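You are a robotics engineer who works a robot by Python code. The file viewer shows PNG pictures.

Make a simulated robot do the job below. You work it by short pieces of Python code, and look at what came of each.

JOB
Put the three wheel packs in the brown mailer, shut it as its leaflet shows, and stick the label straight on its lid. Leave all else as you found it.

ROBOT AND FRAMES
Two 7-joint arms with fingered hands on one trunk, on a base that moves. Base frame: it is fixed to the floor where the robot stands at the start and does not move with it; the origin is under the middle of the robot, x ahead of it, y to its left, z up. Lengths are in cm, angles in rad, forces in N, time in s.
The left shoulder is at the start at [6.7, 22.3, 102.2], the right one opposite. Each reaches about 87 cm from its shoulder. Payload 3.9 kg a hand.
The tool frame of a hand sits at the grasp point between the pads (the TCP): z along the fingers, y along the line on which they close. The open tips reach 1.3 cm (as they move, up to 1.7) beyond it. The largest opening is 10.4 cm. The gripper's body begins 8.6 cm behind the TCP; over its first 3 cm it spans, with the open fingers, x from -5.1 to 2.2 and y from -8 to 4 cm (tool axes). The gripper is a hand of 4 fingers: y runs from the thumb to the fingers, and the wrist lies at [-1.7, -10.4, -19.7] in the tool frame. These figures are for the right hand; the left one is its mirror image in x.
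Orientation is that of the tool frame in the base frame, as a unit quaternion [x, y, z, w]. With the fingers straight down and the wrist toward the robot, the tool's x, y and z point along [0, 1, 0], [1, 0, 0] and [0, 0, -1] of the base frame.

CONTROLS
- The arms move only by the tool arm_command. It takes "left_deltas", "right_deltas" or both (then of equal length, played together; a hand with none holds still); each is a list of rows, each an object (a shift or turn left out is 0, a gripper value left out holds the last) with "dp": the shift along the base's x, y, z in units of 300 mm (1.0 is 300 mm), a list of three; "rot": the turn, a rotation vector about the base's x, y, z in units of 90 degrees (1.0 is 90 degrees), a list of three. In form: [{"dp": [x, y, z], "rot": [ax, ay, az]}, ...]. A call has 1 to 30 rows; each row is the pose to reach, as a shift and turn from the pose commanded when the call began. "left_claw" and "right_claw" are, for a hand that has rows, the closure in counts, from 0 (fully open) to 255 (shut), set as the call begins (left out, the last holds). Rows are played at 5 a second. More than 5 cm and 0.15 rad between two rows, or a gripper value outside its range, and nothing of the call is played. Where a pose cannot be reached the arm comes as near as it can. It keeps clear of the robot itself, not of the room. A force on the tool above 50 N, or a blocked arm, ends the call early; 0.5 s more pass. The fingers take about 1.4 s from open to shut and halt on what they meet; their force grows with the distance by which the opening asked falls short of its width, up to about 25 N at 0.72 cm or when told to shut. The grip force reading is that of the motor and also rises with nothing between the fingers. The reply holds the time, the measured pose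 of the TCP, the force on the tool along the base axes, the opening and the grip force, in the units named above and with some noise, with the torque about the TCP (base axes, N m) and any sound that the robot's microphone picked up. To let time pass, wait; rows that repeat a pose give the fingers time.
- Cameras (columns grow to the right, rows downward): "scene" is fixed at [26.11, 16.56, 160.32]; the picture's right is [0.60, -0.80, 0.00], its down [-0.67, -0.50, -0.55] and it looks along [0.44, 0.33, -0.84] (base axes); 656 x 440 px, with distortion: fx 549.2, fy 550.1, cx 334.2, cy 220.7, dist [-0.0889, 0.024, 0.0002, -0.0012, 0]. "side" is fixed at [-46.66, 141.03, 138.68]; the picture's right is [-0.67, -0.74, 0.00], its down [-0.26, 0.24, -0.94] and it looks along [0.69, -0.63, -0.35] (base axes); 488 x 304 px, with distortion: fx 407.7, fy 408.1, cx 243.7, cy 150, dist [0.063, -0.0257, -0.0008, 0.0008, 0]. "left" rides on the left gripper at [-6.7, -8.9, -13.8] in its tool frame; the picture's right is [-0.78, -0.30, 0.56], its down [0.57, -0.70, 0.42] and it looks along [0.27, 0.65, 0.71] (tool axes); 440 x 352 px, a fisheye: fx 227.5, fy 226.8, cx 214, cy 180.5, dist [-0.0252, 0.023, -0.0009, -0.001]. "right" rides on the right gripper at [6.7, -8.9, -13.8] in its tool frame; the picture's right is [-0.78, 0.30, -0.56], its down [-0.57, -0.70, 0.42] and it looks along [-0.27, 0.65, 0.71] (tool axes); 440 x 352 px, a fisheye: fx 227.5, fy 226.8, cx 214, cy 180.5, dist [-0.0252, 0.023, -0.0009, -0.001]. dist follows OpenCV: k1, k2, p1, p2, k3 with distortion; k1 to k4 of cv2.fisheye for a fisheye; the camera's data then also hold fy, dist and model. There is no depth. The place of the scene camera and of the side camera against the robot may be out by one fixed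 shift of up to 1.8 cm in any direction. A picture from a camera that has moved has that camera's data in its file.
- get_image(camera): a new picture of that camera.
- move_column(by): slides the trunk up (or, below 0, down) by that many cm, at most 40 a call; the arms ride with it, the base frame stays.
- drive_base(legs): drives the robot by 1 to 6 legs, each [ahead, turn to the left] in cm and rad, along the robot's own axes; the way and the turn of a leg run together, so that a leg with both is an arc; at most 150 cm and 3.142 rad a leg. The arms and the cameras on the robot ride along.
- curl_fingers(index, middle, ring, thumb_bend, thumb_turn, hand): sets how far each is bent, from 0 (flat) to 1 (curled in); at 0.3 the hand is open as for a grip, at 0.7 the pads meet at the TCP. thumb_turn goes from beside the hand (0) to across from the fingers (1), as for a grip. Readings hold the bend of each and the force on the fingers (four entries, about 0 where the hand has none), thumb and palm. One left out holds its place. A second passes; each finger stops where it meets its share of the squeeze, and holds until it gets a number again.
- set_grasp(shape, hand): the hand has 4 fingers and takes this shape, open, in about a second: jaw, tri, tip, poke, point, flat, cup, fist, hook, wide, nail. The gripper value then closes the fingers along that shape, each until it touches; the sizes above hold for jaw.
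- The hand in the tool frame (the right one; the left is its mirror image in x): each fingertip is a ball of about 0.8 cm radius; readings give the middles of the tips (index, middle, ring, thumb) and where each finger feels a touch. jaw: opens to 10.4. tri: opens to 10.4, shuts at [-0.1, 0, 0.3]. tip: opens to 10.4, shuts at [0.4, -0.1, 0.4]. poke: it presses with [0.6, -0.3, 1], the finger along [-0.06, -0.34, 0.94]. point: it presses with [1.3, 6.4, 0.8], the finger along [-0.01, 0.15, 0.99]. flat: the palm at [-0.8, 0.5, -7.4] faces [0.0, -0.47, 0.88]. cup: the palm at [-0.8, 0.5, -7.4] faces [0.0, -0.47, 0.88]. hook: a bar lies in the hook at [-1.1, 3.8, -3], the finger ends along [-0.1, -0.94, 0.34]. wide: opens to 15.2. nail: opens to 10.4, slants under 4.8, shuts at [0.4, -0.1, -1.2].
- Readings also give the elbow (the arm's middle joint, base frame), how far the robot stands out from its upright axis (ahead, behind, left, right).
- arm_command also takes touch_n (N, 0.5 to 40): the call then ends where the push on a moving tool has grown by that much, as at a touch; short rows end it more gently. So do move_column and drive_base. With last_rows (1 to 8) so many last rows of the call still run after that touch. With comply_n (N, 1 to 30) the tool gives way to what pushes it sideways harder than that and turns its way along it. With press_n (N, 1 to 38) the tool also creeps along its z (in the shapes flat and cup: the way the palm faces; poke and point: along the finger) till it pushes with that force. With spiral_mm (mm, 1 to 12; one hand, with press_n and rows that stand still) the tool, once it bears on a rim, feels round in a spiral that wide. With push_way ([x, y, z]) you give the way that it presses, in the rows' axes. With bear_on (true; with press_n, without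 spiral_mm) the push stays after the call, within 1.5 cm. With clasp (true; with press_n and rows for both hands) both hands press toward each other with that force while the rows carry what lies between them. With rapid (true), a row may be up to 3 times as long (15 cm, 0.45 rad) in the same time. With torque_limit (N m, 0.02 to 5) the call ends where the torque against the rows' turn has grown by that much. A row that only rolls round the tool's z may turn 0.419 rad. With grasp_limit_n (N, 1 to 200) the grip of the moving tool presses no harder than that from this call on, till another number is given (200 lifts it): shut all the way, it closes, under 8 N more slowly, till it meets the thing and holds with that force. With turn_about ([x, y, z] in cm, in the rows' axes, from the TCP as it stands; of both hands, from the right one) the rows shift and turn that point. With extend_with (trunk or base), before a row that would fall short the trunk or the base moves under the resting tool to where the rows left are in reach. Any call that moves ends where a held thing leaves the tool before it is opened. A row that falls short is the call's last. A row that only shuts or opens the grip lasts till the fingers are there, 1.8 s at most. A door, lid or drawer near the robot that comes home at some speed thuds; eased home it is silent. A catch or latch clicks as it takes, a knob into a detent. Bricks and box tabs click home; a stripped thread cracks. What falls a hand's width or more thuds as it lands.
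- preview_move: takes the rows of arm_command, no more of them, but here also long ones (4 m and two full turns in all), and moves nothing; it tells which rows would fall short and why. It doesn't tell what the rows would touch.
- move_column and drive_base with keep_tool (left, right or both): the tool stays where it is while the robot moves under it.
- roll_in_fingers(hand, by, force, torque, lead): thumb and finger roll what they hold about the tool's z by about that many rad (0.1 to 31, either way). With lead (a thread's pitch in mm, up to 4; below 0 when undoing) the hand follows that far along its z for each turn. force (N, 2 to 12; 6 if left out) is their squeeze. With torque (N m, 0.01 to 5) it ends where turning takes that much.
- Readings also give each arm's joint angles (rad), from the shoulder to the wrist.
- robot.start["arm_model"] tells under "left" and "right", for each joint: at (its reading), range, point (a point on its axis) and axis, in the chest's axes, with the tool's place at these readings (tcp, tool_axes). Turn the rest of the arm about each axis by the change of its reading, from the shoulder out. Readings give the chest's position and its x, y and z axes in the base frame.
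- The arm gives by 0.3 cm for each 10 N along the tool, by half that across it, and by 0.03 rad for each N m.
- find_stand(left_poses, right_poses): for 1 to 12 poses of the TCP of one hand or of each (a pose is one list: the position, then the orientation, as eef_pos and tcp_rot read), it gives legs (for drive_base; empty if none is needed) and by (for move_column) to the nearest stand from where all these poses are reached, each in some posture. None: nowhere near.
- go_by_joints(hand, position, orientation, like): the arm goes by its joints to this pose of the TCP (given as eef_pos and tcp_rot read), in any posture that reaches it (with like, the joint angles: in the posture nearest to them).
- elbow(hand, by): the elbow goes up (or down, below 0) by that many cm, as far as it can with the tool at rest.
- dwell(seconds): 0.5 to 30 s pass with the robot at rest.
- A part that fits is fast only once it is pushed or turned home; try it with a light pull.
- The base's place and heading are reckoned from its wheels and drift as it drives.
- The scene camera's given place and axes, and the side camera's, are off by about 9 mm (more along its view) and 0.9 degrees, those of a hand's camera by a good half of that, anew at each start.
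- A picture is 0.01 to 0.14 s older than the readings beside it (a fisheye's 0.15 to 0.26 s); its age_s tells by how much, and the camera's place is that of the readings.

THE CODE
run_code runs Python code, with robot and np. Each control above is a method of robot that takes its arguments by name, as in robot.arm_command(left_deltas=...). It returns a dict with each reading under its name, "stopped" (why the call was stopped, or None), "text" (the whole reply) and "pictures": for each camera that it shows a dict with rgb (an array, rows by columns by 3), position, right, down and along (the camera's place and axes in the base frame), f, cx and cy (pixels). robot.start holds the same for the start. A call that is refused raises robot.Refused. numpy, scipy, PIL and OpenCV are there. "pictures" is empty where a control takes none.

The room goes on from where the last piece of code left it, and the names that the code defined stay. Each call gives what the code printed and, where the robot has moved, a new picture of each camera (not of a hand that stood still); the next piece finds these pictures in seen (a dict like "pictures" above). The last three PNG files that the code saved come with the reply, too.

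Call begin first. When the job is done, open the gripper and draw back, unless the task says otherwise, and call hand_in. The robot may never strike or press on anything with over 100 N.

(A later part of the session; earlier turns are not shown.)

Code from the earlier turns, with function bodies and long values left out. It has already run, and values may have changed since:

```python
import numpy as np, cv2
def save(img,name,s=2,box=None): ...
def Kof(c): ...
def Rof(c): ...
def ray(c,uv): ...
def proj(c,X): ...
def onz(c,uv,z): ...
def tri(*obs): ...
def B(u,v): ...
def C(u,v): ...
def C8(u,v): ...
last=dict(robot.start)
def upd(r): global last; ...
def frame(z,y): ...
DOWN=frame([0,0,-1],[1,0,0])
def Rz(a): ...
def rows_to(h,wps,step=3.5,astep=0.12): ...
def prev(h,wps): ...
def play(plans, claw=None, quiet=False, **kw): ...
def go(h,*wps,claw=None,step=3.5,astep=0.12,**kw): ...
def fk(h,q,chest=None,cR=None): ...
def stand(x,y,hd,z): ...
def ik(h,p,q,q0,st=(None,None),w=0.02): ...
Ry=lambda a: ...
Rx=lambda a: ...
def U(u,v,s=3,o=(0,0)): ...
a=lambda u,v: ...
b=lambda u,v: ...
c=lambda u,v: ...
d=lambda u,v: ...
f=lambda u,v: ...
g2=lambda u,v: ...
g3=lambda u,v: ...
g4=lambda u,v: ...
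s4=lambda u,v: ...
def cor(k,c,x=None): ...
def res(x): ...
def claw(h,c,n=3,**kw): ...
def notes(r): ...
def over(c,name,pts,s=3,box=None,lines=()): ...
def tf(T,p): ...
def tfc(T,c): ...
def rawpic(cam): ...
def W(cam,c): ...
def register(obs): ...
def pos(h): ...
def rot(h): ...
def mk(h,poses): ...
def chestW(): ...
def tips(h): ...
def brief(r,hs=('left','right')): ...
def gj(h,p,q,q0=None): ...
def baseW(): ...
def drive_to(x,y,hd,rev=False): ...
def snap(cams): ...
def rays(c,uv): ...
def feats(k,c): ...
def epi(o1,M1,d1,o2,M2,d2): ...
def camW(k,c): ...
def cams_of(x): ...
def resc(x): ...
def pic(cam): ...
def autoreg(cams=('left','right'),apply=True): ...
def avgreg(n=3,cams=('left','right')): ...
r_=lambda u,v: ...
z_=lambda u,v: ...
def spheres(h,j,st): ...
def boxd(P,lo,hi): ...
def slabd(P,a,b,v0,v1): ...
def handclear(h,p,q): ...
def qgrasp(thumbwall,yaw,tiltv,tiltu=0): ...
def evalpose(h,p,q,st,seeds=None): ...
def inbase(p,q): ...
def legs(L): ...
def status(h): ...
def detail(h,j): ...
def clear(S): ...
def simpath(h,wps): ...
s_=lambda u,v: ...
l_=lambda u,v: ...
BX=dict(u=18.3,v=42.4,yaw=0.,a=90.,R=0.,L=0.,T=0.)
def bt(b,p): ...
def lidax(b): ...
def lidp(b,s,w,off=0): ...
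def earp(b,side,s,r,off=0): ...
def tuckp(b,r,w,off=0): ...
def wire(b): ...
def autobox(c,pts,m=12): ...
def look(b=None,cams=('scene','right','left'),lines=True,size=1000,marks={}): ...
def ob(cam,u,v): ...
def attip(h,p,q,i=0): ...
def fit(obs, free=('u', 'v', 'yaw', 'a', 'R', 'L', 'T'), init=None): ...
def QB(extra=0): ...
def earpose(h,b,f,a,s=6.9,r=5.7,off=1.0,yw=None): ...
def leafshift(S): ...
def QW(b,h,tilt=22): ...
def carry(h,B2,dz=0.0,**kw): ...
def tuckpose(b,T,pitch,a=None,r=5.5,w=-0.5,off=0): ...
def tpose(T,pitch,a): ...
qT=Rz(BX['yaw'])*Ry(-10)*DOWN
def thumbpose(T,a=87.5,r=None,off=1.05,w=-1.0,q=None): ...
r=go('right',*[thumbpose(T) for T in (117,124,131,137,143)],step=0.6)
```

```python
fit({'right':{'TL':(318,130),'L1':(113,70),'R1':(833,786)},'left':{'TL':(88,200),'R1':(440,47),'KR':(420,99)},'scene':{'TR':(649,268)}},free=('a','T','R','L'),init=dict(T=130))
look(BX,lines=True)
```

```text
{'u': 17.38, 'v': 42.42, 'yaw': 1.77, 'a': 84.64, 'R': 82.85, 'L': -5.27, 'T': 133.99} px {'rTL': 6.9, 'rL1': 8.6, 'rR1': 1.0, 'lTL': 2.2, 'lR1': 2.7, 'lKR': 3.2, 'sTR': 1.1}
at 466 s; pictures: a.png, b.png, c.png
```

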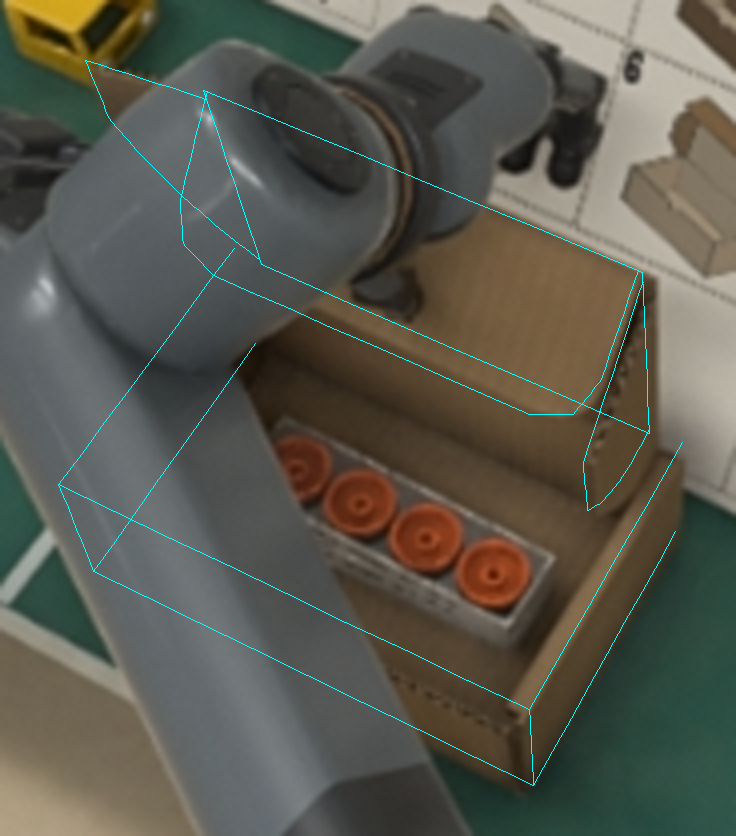

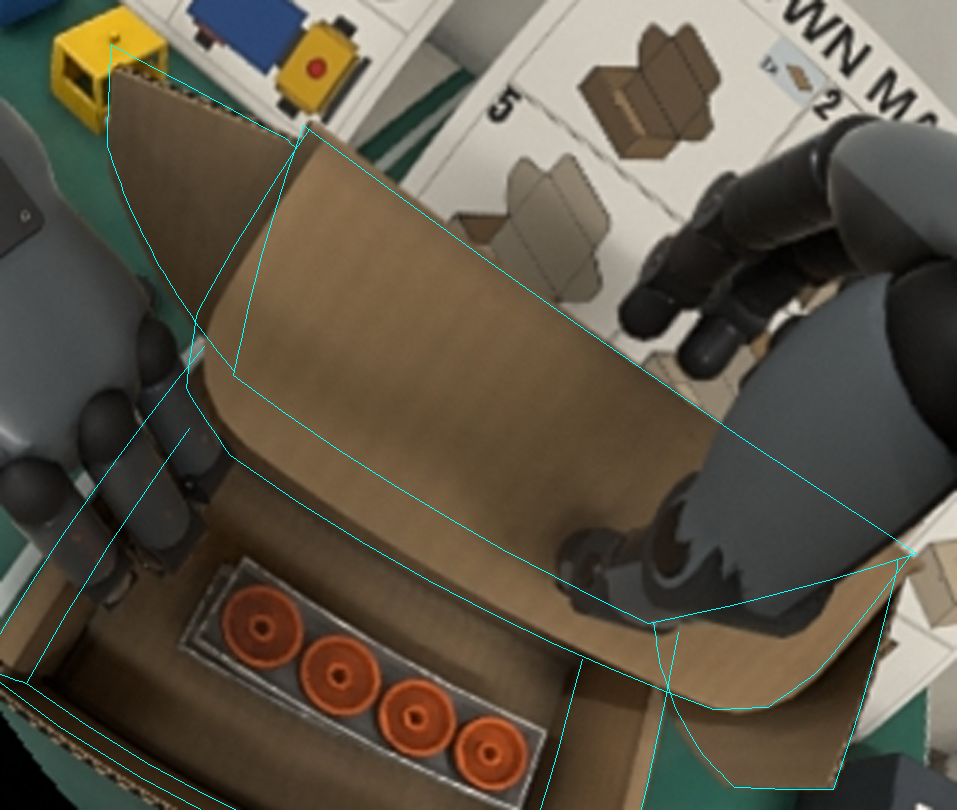

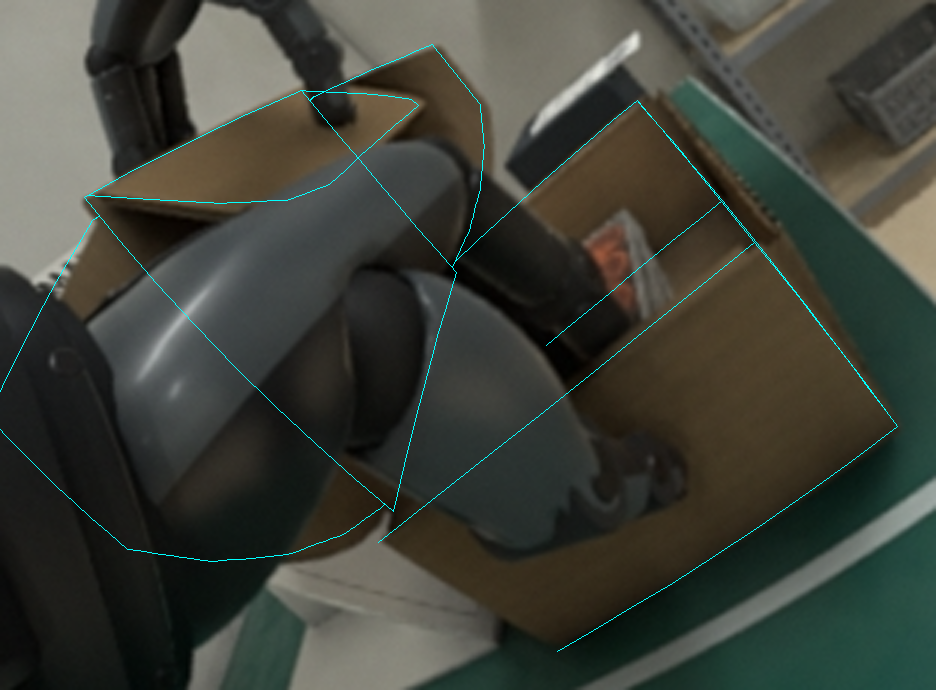

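```python
r=go('right',*[thumbpose(T,r=4.7) for T in (147,151)],step=0.4);notes(r)
upd(robot.dwell(seconds=1.5));brief(last,['right'])
Ph=pic('left');save(Ph['rgb'],'d.png',4,(130,20,300,160))
r=go('right',*[thumbpose(T) for T in (143,135,127,119,111,103)],thumbpose(98,off=1.6),step=0.7);notes(r)
upd(robot.dwell(seconds=2))
look(dict(BX,T=105,a=87),lines=True)
```

```text
t 466.9 stopped=None
 right p[17.52 41.48 92.62] z[ 0.18  0.01 -0.98] y[0.98 0.03 0.18] F[-4.3  0.3 10.5] w5.51 g0.0 ff[0.0, 0.0, 0.1, 0.0, 9.1, 0.1]
   > right joints allow a turn about the tool's z of: [0.873, -4.363]
t 468.4 stopped=None
 right p[17.52 41.49 92.65] z[ 0.18  0.01 -0.98] y[0.98 0.03 0.18] F[-4.1 -0.4  9.5] w5.54 g0.0 ff[0.1, 0.0, 0.0, 0.0, 8.9, 0.0]
t 471.7 stopped=None
 right p[14.98 41.23 96.38] z[ 0.18  0.01 -0.98] y[0.98 0.03 0.18] F[ 0.  -0.6 -0.6] w5.45 g0.1 ff[0.0, 0.0, 0.1, 0.0, 0.0, 0.1]
  !! right off by 0.57 cm 0.006 rad
   > right joints allow a turn about the tool's z of: [0.873, -4.363]
at 474 s; pictures: scene, right, side, a.png, b.png, c.png
```

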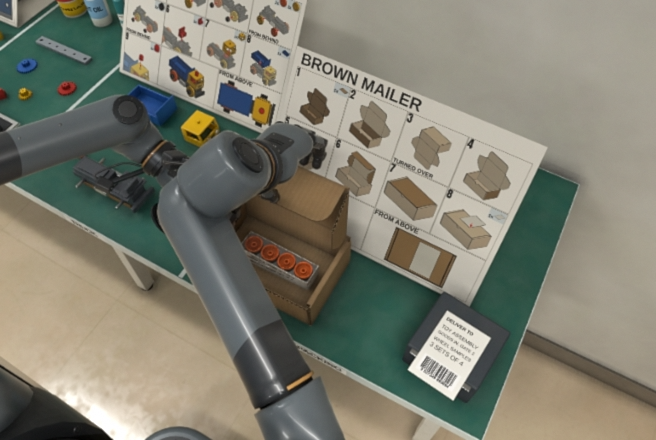

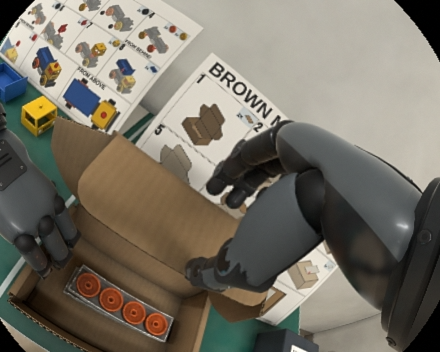

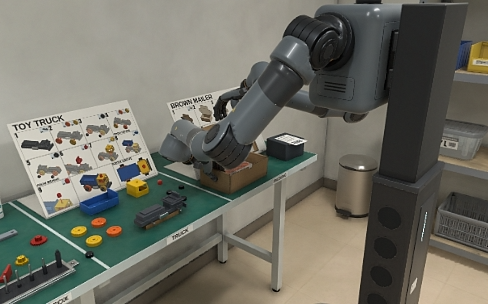

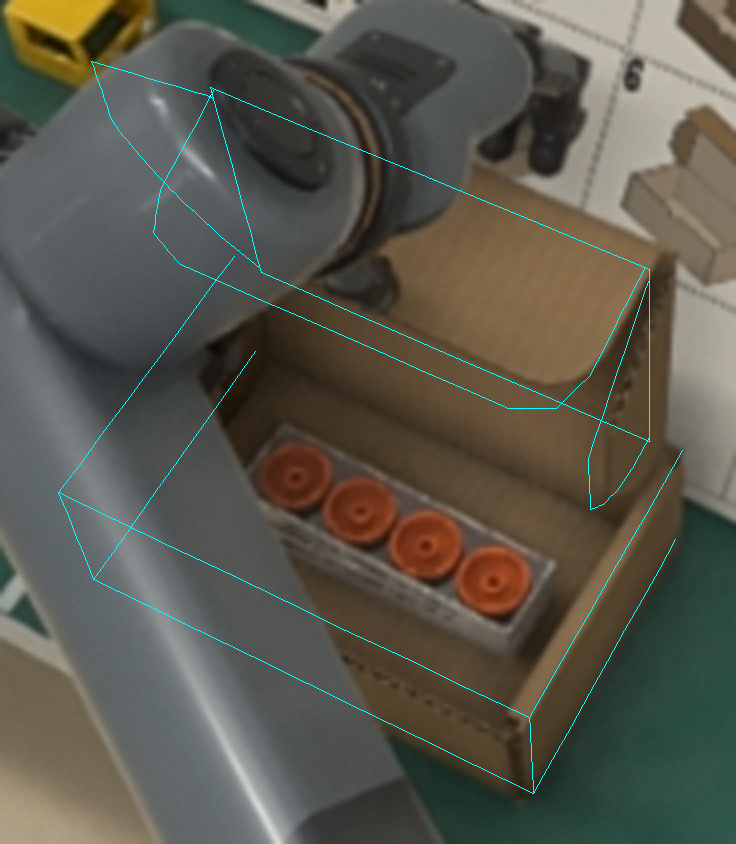

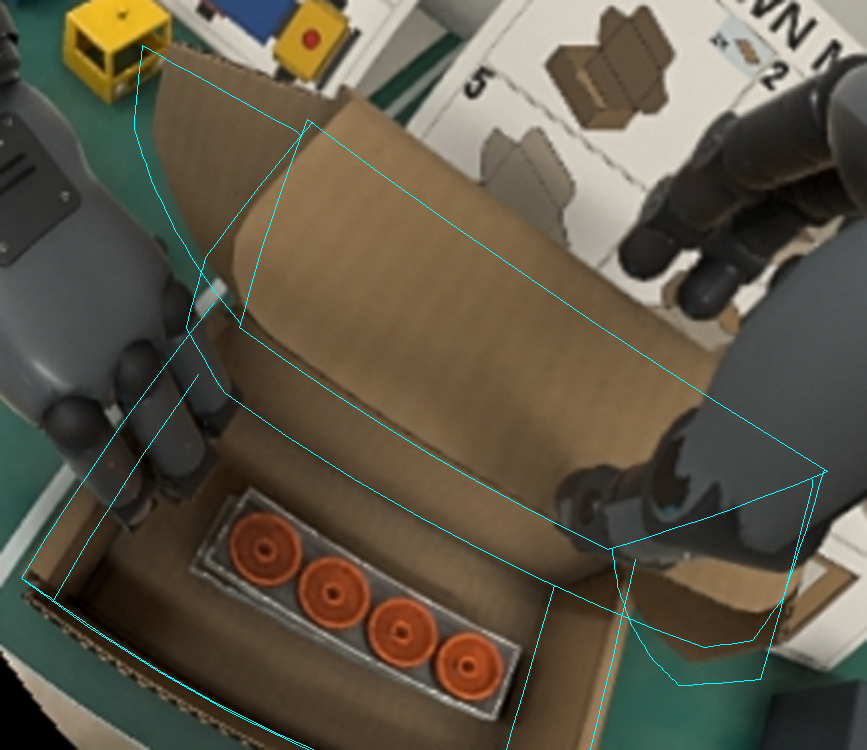

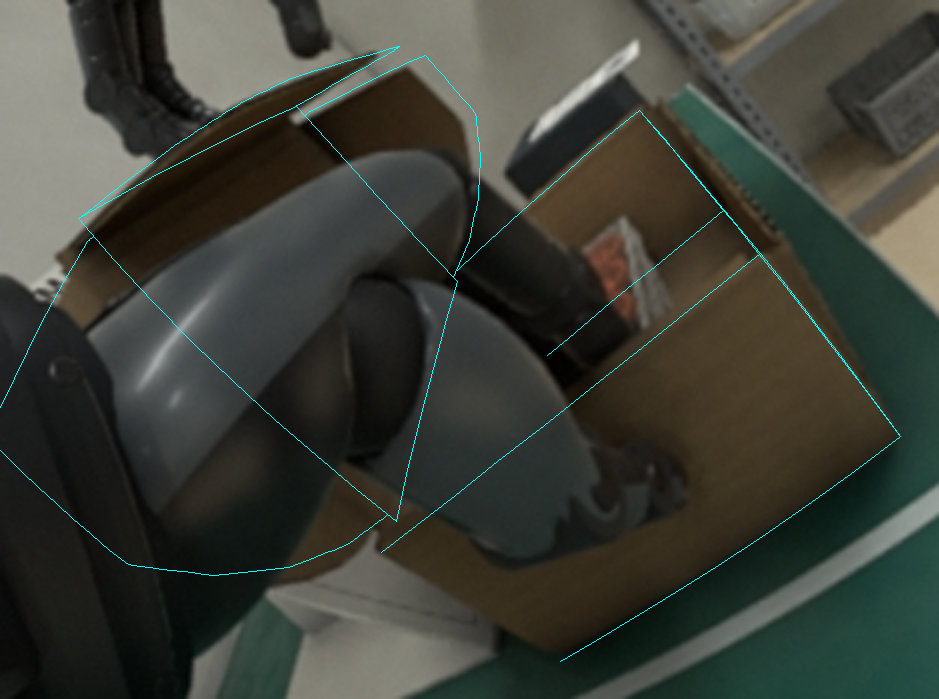

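```python
fit({'right':{'TL':(346,89),'L1':(168,44),'R2':(697,660)},'left':{'TL':(60,258),'R1':(410,70),'KR':(378,52)},'scene':{'TR':(671,250),'KR':(585,372)}},free=('a','T','R','L'),init=dict(T=110,a=93))
look(BX,lines=True)
```

```text
{'u': 17.38, 'v': 42.42, 'yaw': 1.77, 'a': 93.47, 'R': 82.21, 'L': -5.38, 'T': 104.57} px {'rTL': 4.2, 'rL1': 4.2, 'rR2': 1.9, 'lTL': 1.3, 'lR1': 4.8, 'lKR': 4.8, 'sTR': 2.3, 'sKR': 3.3}
at 474 s; pictures: a.png, b.png, c.png
```

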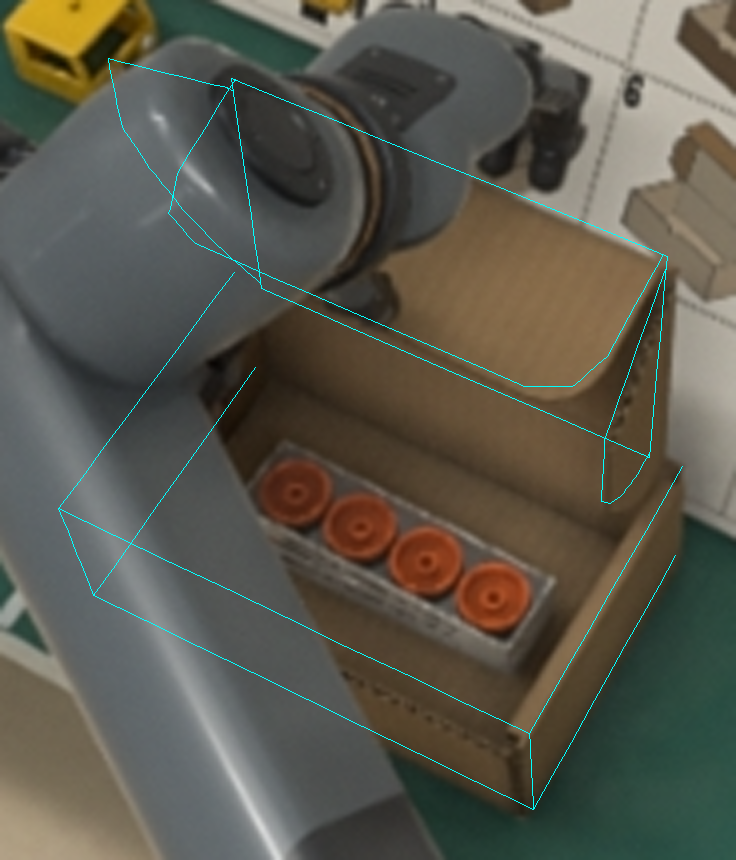

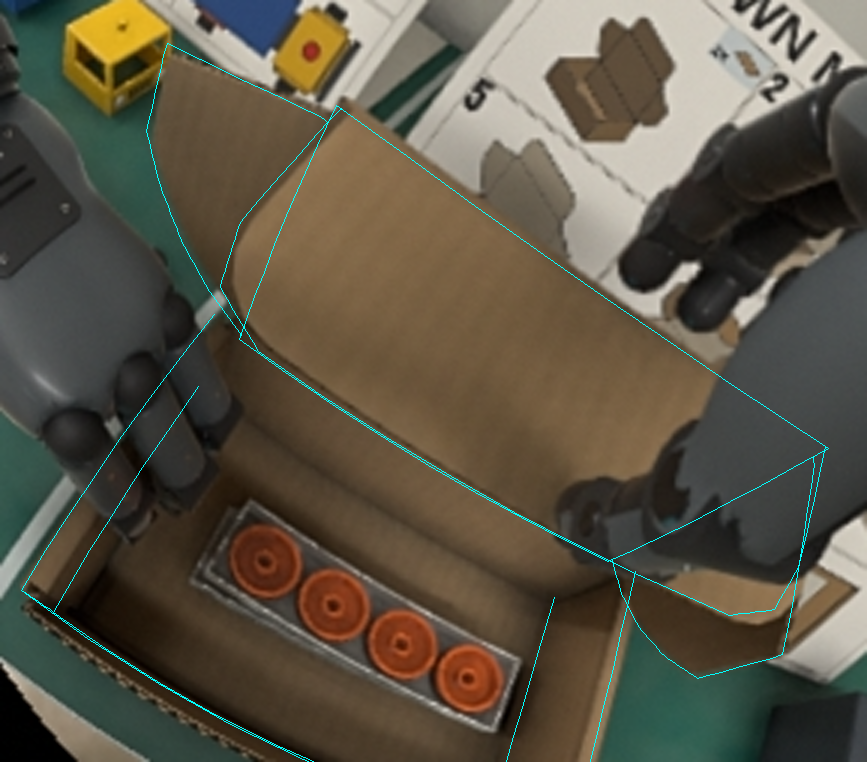

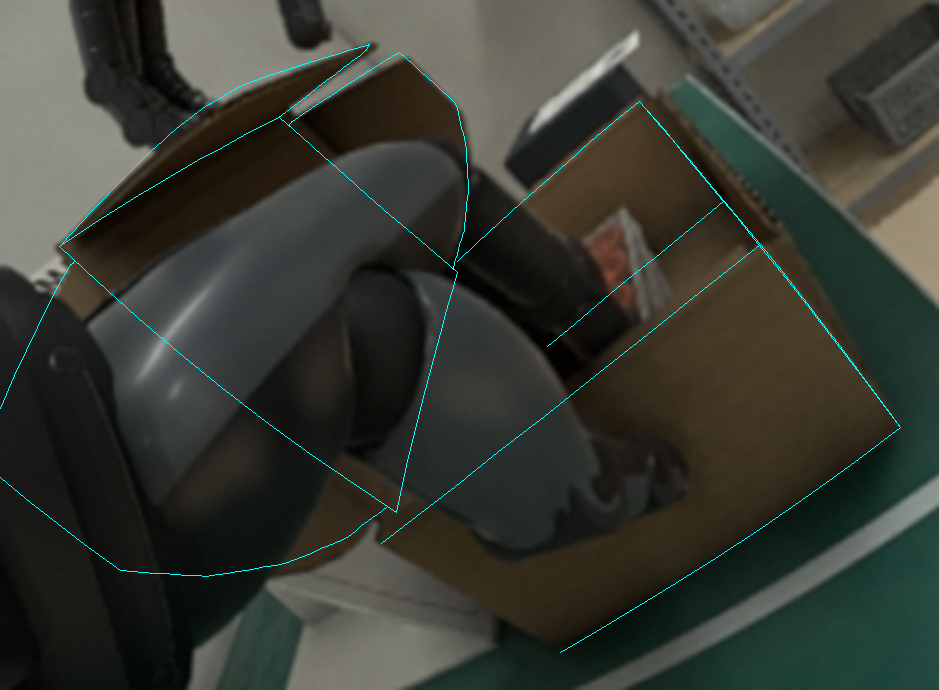

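View d.png

```text
The path d.png is not an absolute path, it should start with `/`. Maybe you meant /d.png?
```

```python
def qside(h,tilt=55,yaw=0,b=None):
    b=BX if b is None else b;sg=1 if h=='right' else -1
    return Rz(b['yaw']+sg*yaw)*Rx(sg*tilt)*DOWN
def thtip(c): return np.array([0,-(10.4*(1-c/255)+1.6)/2-0.05,0.35])
def earth(h,f,c,a=92,s=7.3,r=None,off=1.05,q=None):
    side='R' if h=='right' else 'L';q=qside(h) if q is None else q
    r=np.interp(f,[82,142],[5.8,4.9]) if r is None else r
    return earp(dict(BX,**{side:f,'a':a}),side,s,r,off)-q.apply(thtip(c)),q
for f,c in [(75,120),(82,120),(95,120),(110,120),(122,135),(132,152),(141,170)]:
    p,q=earth('right',f,c);print(f,c,p.round(1),(p+q.apply(thtip(c))).round(1),(p+q.apply(thtip(c)*[1,-1,1])).round(1), lidp(dict(BX,a=92),7.3,-7).round(1))
p0,q0=earth('right',82,120,off=3.5)
W1=[((15,41,101),qT),((14,30,101),qside('right',30)),(p0+[0,-1,5],q0),(p0,q0),earth('right',141,170)]
prev('right',W1);simpath('right',W1)
```

```text
75 120 [16.3 30.2 90.1] [12.7 30.3 89.9] [19.9 30.6 89.9] [17.9 35.4 89.7]
82 120 [16.  30.8 90.1] [12.4 31.  89.9] [19.6 31.2 89.9] [17.9 35.4 89.7]
95 120 [15.9 32.1 90.1] [12.3 32.3 89.9] [19.5 32.5 89.9] [17.9 35.4 89.7]
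110 120 [16.1 33.5 90.1] [12.5 33.7 89.9] [19.7 33.9 89.9] [17.9 35.4 89.7]
122 135 [16.2 34.5 90.1] [12.9 34.7 89.9] [19.5 34.9 89.9] [17.9 35.4 89.7]
132 152 [16.4 35.3 90.1] [13.4 35.5 89.9] [19.3 35.7 89.9] [17.9 35.4 89.7]
141 170 [16.5 35.8 90. ] [13.9 36.  89.8] [19.1 36.2 89.8] [17.9 35.4 89.7]
every row is in reach
right fingertips at the last pose, as now bent (base frame): [[65.8, 45.1, 90.6], [66.0, 43.9, 88.9], [66.2, 42.3, 87.4], [58.9, 43.3, 89.9]]
[ 15.  41. 101.] e0.0 [ 0.38  0.28 -0.81  2.02 -0.16 -1.54  0.9 ] [-18.  15. 103.] {'wall': 36.3, 'leaf': 12.7, 'strut': 12.8}
[ 14.7  37.3 101. ] e0.0 [ 0.26  0.34 -0.64  2.13  0.03 -1.44  0.84] [-22.  13. 102.] {'wall': 36.3, 'leaf': 12.3, 'strut': 13.7}
[ 14.3  33.7 101. ] e0.0 [ 0.16  0.37 -0.44  2.19  0.28 -1.37  0.76] [-24.  11. 102.] {'wall': 36.4, 'leaf': 11.8, 'strut': 15.5}
[ 14.  30. 101.] e0.0 [ 0.09  0.38 -0.24  2.2   0.56 -1.34  0.66] [-26.  10. 101.] {'wall': 36.6, 'leaf': 11.4, 'strut': 14.2}
[14.8 29.1 99. ] e0.0 [ 0.04  0.35 -0.16  2.12  0.71 -1.23  0.57] [-28.  11. 101.] {'wall': 35.7, 'leaf': 9.4, 'strut': 12.3}
[15.6 28.3 97.1] e0.0 [ 0.02  0.32 -0.08  2.03  0.88 -1.15  0.47] [-28.  12. 101.] {'wall': 34.9, 'leaf': 7.3, 'strut': 10.8}
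[16.4 27.4 95.1] e0.0 [ 0.02  0.29 -0.    1.9   1.07 -1.1   0.34] [-28.  12. 100.] {'wall': 34.1, 'leaf': 5.3, 'strut': 9.7}
[16.4 27.9 92.6] e0.0 [ 0.01  0.27 -0.02  1.85  1.07 -1.06  0.29] [-29.  13. 100.] {'wall': 34.1, 'leaf': 4.0, 'strut': 10.1}
[16.4 28.4 90.1] e0.0 [ 0.01  0.25 -0.04  1.79  1.08 -1.03  0.23] [-29.  13. 100.] {'wall': 34.1, 'leaf': 2.7, 'strut': 10.8}
[16.5 32.1 90.1] e0.0 [ 0.01  0.2  -0.1   1.8   0.99 -0.99  0.28] [-29.  15. 100.] {'wall': 34.1, 'leaf': 2.7, 'strut': 12.0}
[16.5 35.8 90. ] e0.0 [ 0.01  0.14 -0.17  1.8   0.89 -0.96  0.33] [-29.  17.  99.] {'wall': 34.0, 'leaf': 2.6, 'strut': 12.2}
at 474 s; pictures: scene, side
```

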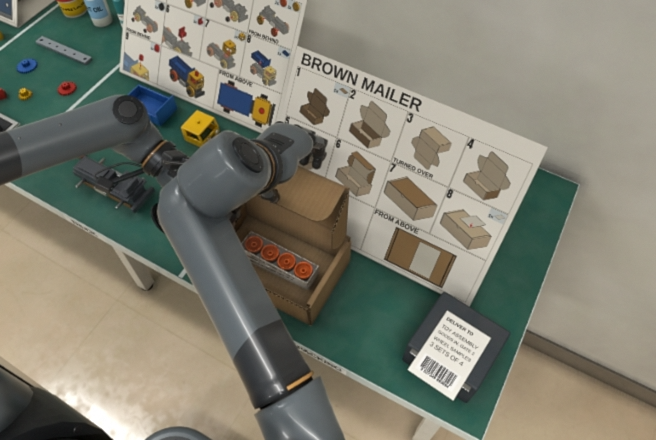

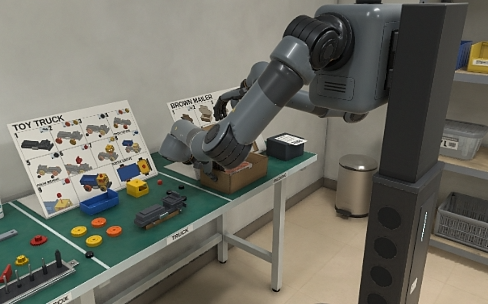

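```python
r=go('right',*W1[:4]);notes(r);status('right')
look(BX,lines=False)
```

```text
t 476.6 stopped=None
 right p[16.35 28.44 90.07] z[-0.03  0.82 -0.57] y[ 1.    0.03 -0.  ] F[-0.2 -0.2 -0.1] w5.45 g0.1 ff[0.0, 0.0, 0.0, 0.1, 0.1, 0.1]
   > right joints allow a turn about the tool's z of: [3.142, -1.92]
right j [ 0.01  0.31 -0.07  1.79  1.12 -0.99  0.26] elbow [-29.  12. 100.] {'wall': 34.1, 'leaf': 2.7, 'strut': 10.8, 'leaf2': 35.4, 'table': 13.0, 'lid': 1.4, 'printer': 8.4} chest z 127.91
at 477 s; pictures: scene, right, side, a.png, b.png, c.png
```

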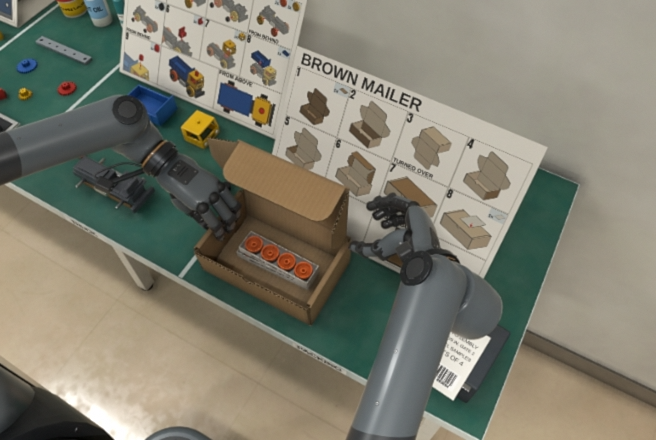

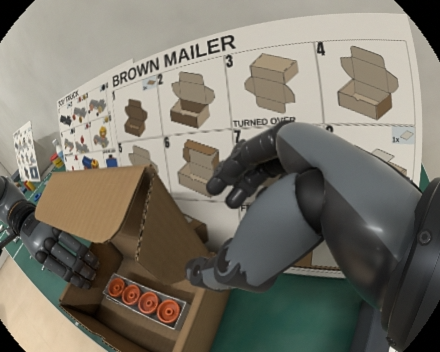

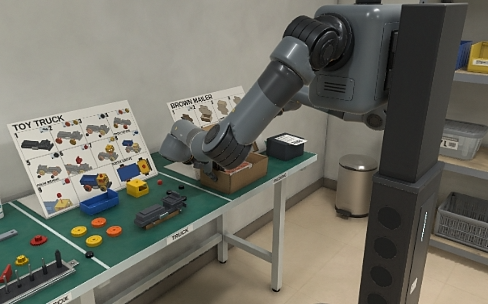

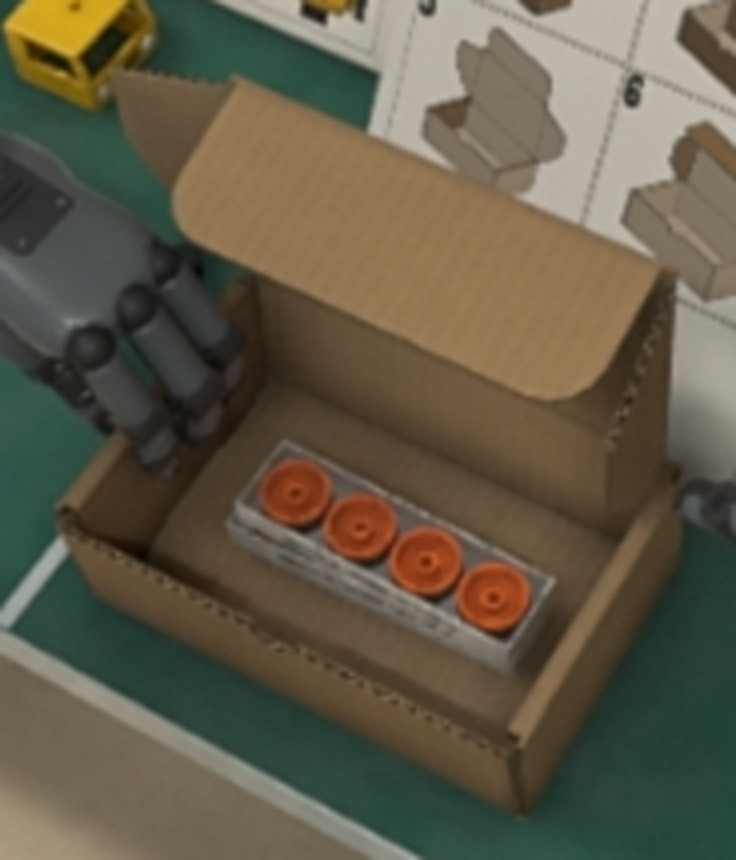

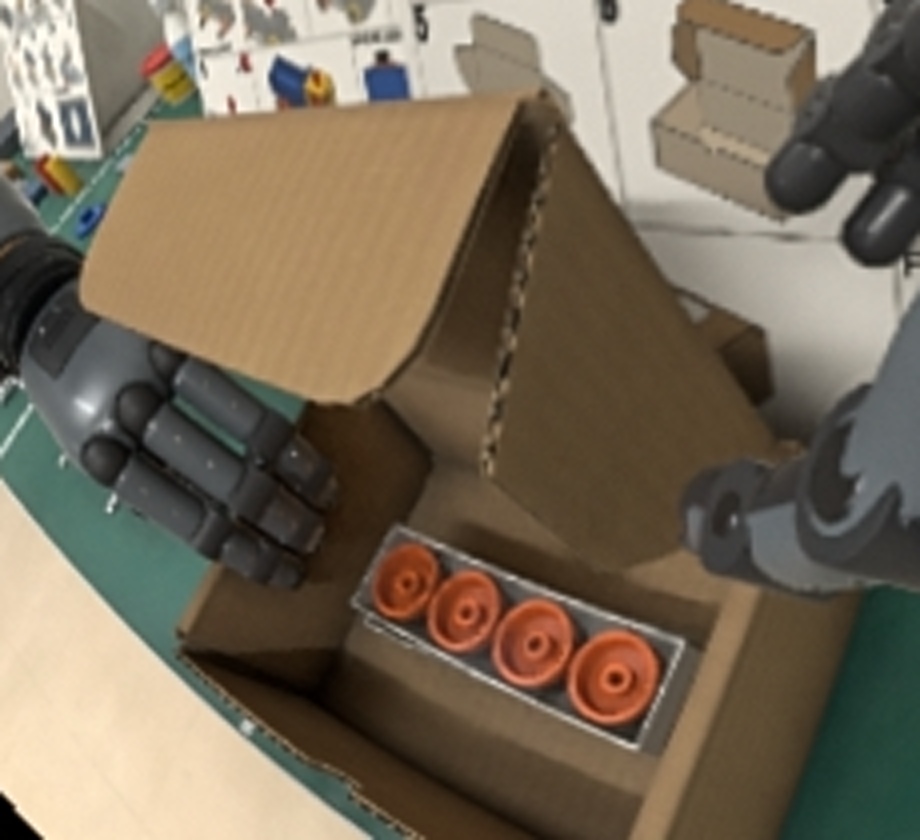

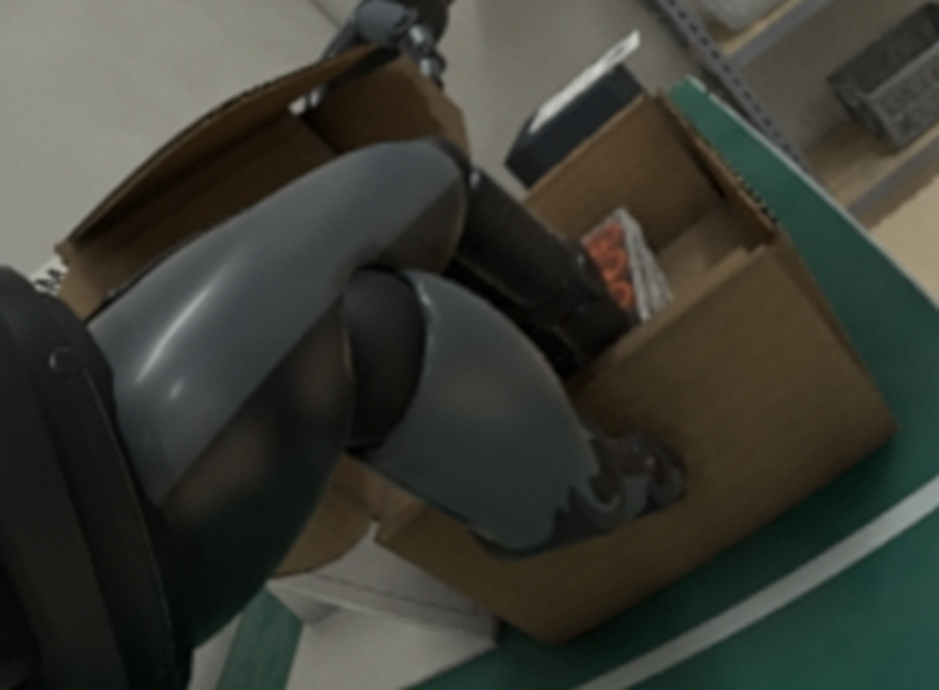

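```python
r=go('right',*[earth('right',f,120,a=93) for f in (82,90,97,104,110)],step=0.6);notes(r)
r=go('right',*[earth('right',f,135,a=92.5) for f in (116,122)],step=0.5,claw=135,grasp_limit_n=10);notes(r)
look(dict(BX,R=120),lines=True)
```

```text
t 479.3 stopped=None
 right p[16.26 33.43 90.14] z[-0.03  0.82 -0.58] y[ 1.    0.03 -0.01] F[-0.1 -0.6  0. ] w5.50 g0.1 ff[0.0, 0.0, 0.0, 0.1, 0.9, 0.1]
   > right joints allow a turn about the tool's z of: [2.618, -2.094]
t 480.6 stopped=None
 right p[16.24 34.57 90.09] z[-0.02  0.82 -0.57] y[1.   0.02 0.  ] F[-0.6 -1.8  0.3] w5.32 g0.1 ff[0.0, 0.0, 0.0, 0.1, 0.8, 0.0]
   > right joints allow a turn about the tool's z of: [2.618, -2.269]
at 481 s; pictures: scene, right, side, a.png, b.png, c.png
```

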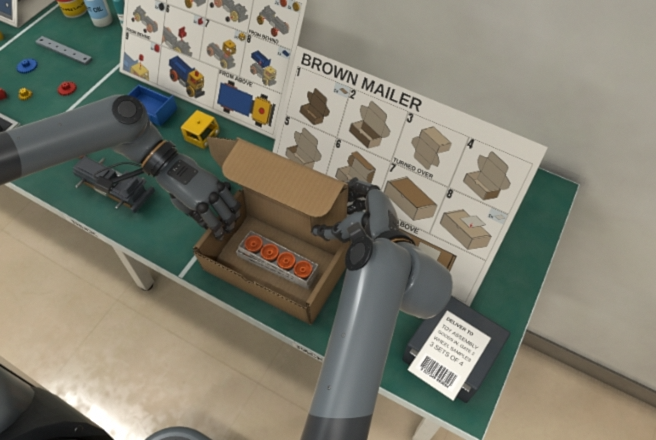

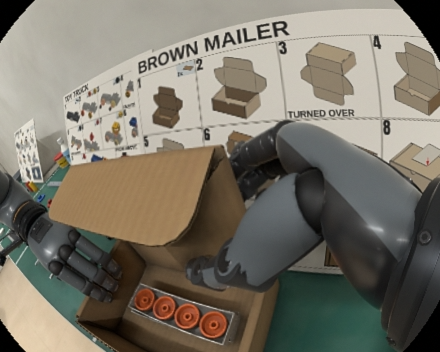

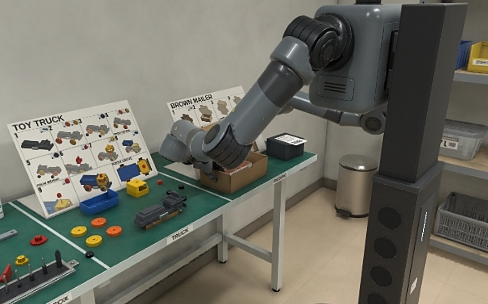

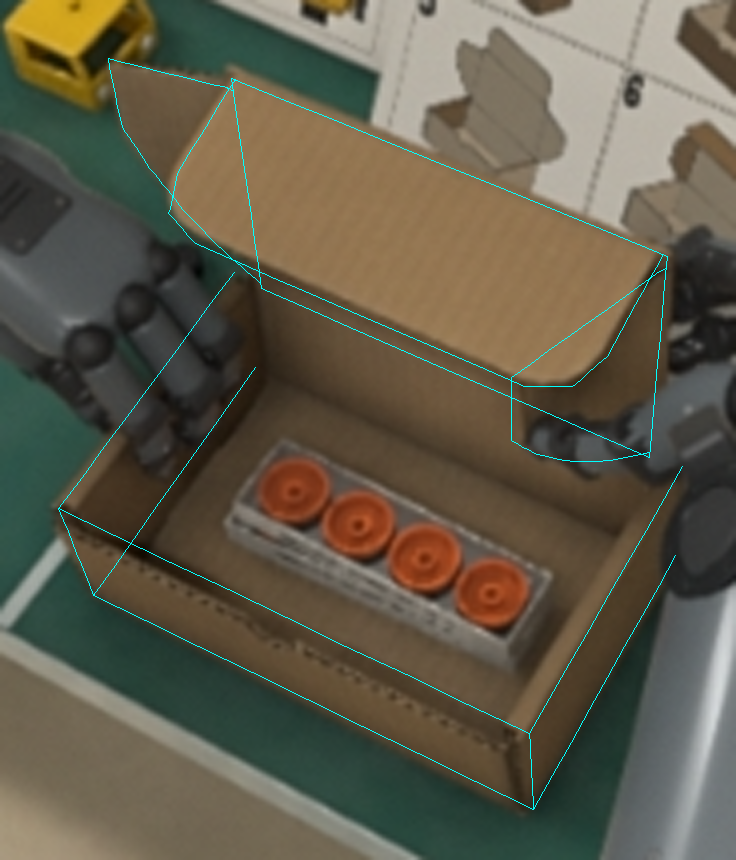

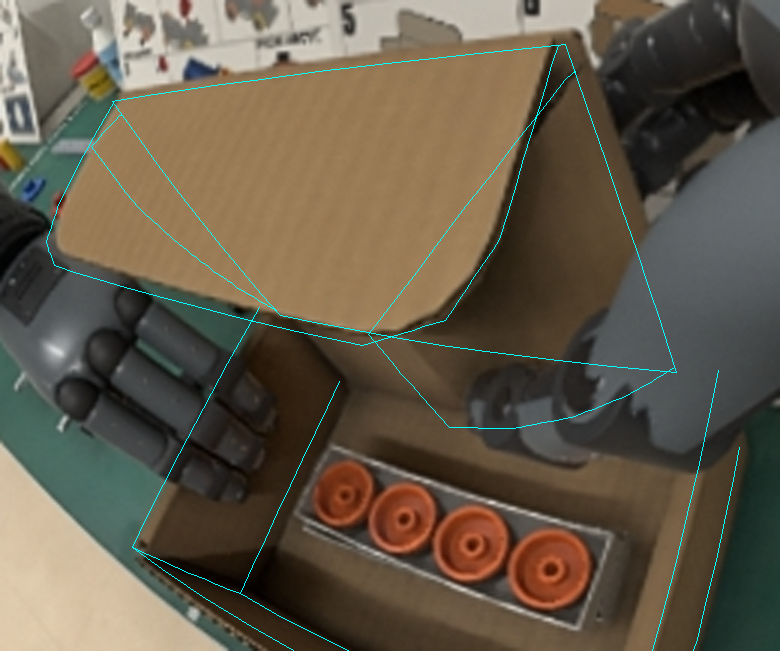

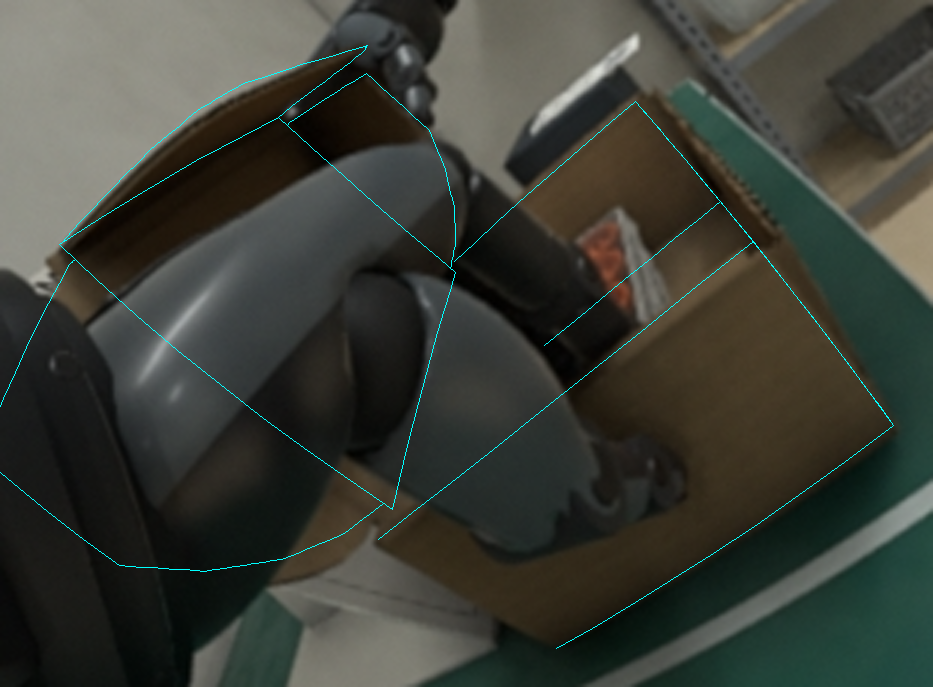

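```python
r=go('right',*[earth('right',f,152,a=92.5) for f in (127,132)],step=0.3,claw=155);print(last['right_fingertips'])
r=go('right',*[earth('right',f,170,a=92.5) for f in (137,141)],step=0.25,claw=175);notes(r);print(tips('right').round(1))
look(dict(BX,R=138),lines=True)
```

```text
t 481.9 stopped=None
 right p[16.4  35.24 90.16] z[-0.03  0.82 -0.57] y[1.   0.03 0.  ] F[-0.2 -1.6  1.6] w3.41 g2.9 ff[2.1, 0.5, 0.4, 0.0, 2.1, 0.0]
[[0.93, 2.41, 0.38], [-1.02, 2.44, 0.47], [-3.08, 2.35, -0.03], [0.04, -2.49, 0.29]]
t 483.0 stopped=None
 right p[16.6  35.77 90.09] z[-0.03  0.82 -0.57] y[ 1.    0.03 -0.  ] F[-0.4 -2.3  0.6] w3.01 g0.6 ff[0.3, 0.4, 0.0, 0.1, 1.9, 0.0]
   > right joints allow a turn about the tool's z of: [2.618, -2.094]
[[18.8 36.8 90.6]
 [18.8 35.5 89. ]
 [19.  34.1 87.6]
 [14.  35.9 89.9]]
at 483 s; pictures: scene, right, side, a.png, b.png, c.png
```

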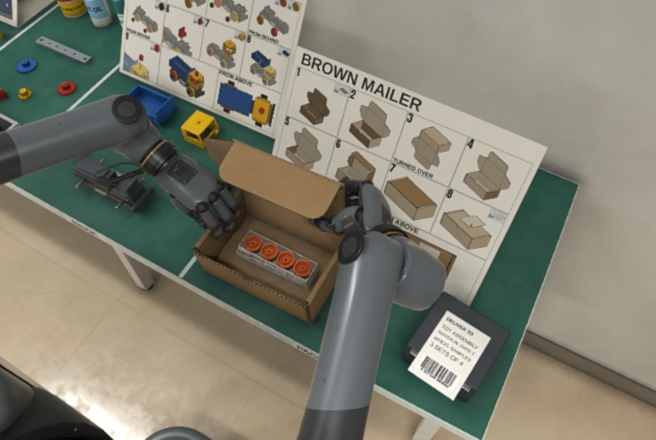

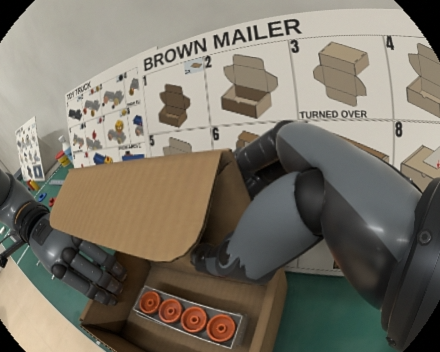

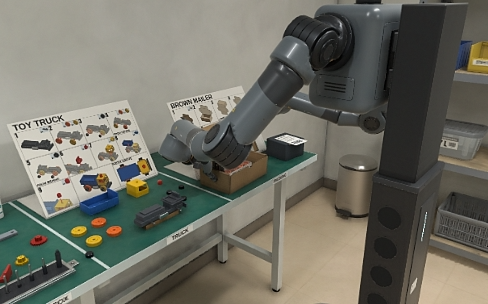

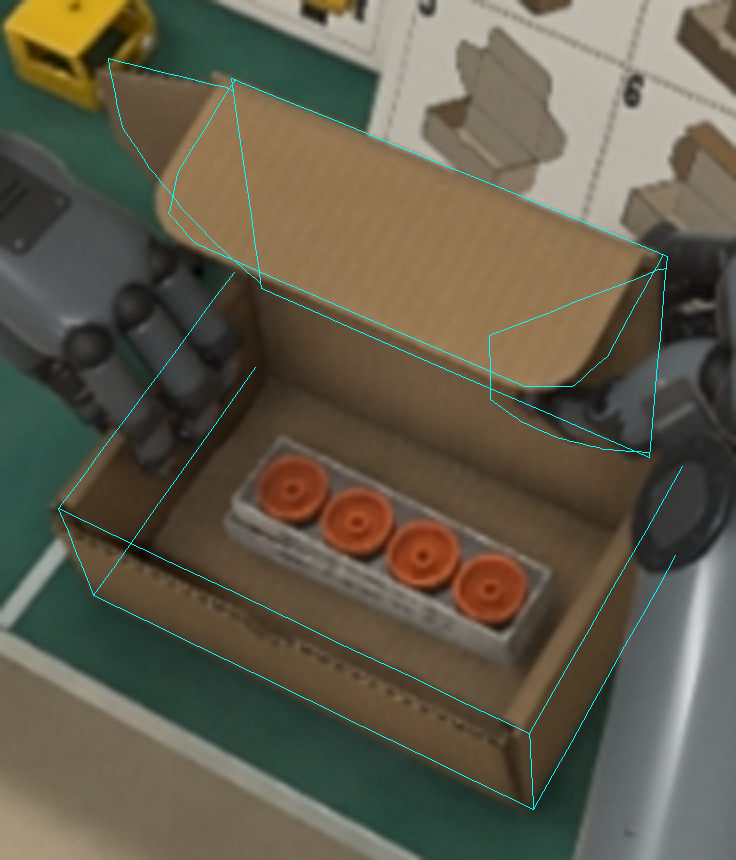

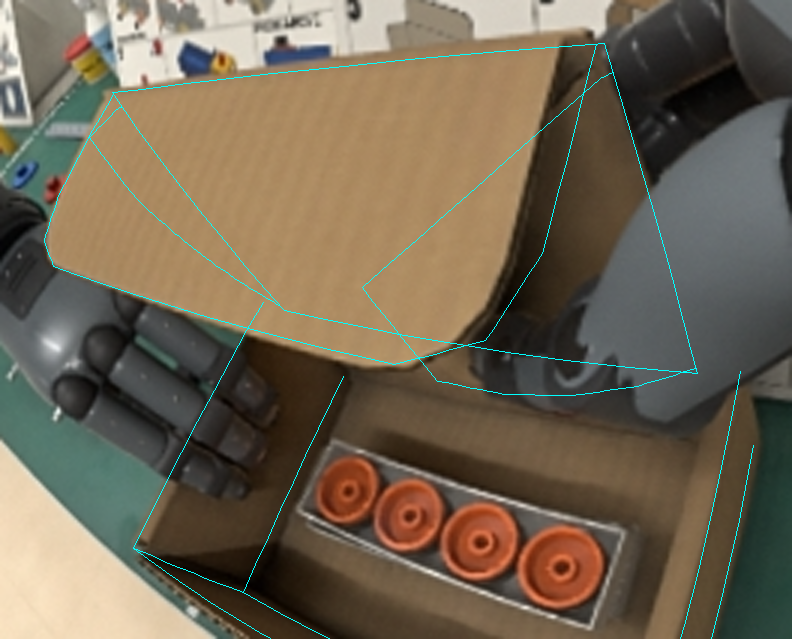

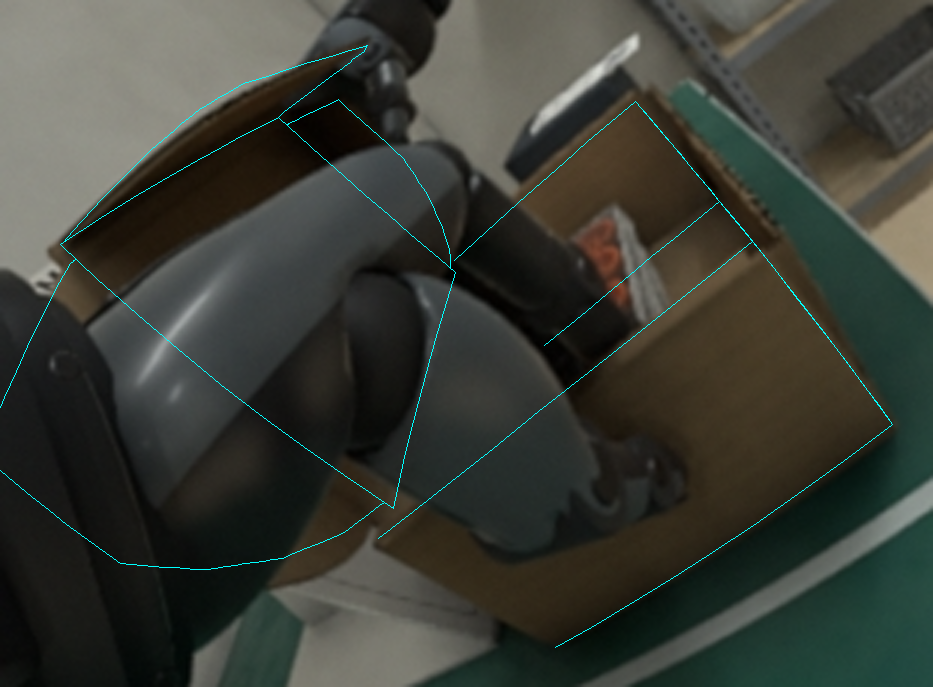

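```python
upd(robot.dwell(seconds=1))
r=go('right',*[earth('right',f,135,a=93) for f in (128,118)],step=0.5,claw=125)
r=go('right',*[earth('right',f,120,a=93) for f in (108,98,88)],earth('right',82,120,off=3.5),step=0.8);notes(r)
upd(robot.dwell(seconds=1))
look(dict(BX,R=102),lines=True)
```

```text
t 485.3 stopped=None
 right p[16.25 34.32 90.26] z[-0.02  0.82 -0.57] y[ 1.    0.03 -0.  ] F[ 0.4 -1.  -0.1] w5.72 g0.1 ff[0.1, 0.0, 0.1, 0.1, 0.4, 0.0]
t 488.0 stopped=None
 right p[16.54 28.51 90.03] z[-0.02  0.82 -0.57] y[ 1.    0.03 -0.  ] F[ 0.   0.3 -0.1] w5.36 g0.0 ff[0.0, 0.0, 0.0, 0.0, 0.0, 0.0]
   > right joints allow a turn about the tool's z of: [2.967, -1.745]
at 489 s; pictures: scene, right, side, a.png, b.png, c.png
```

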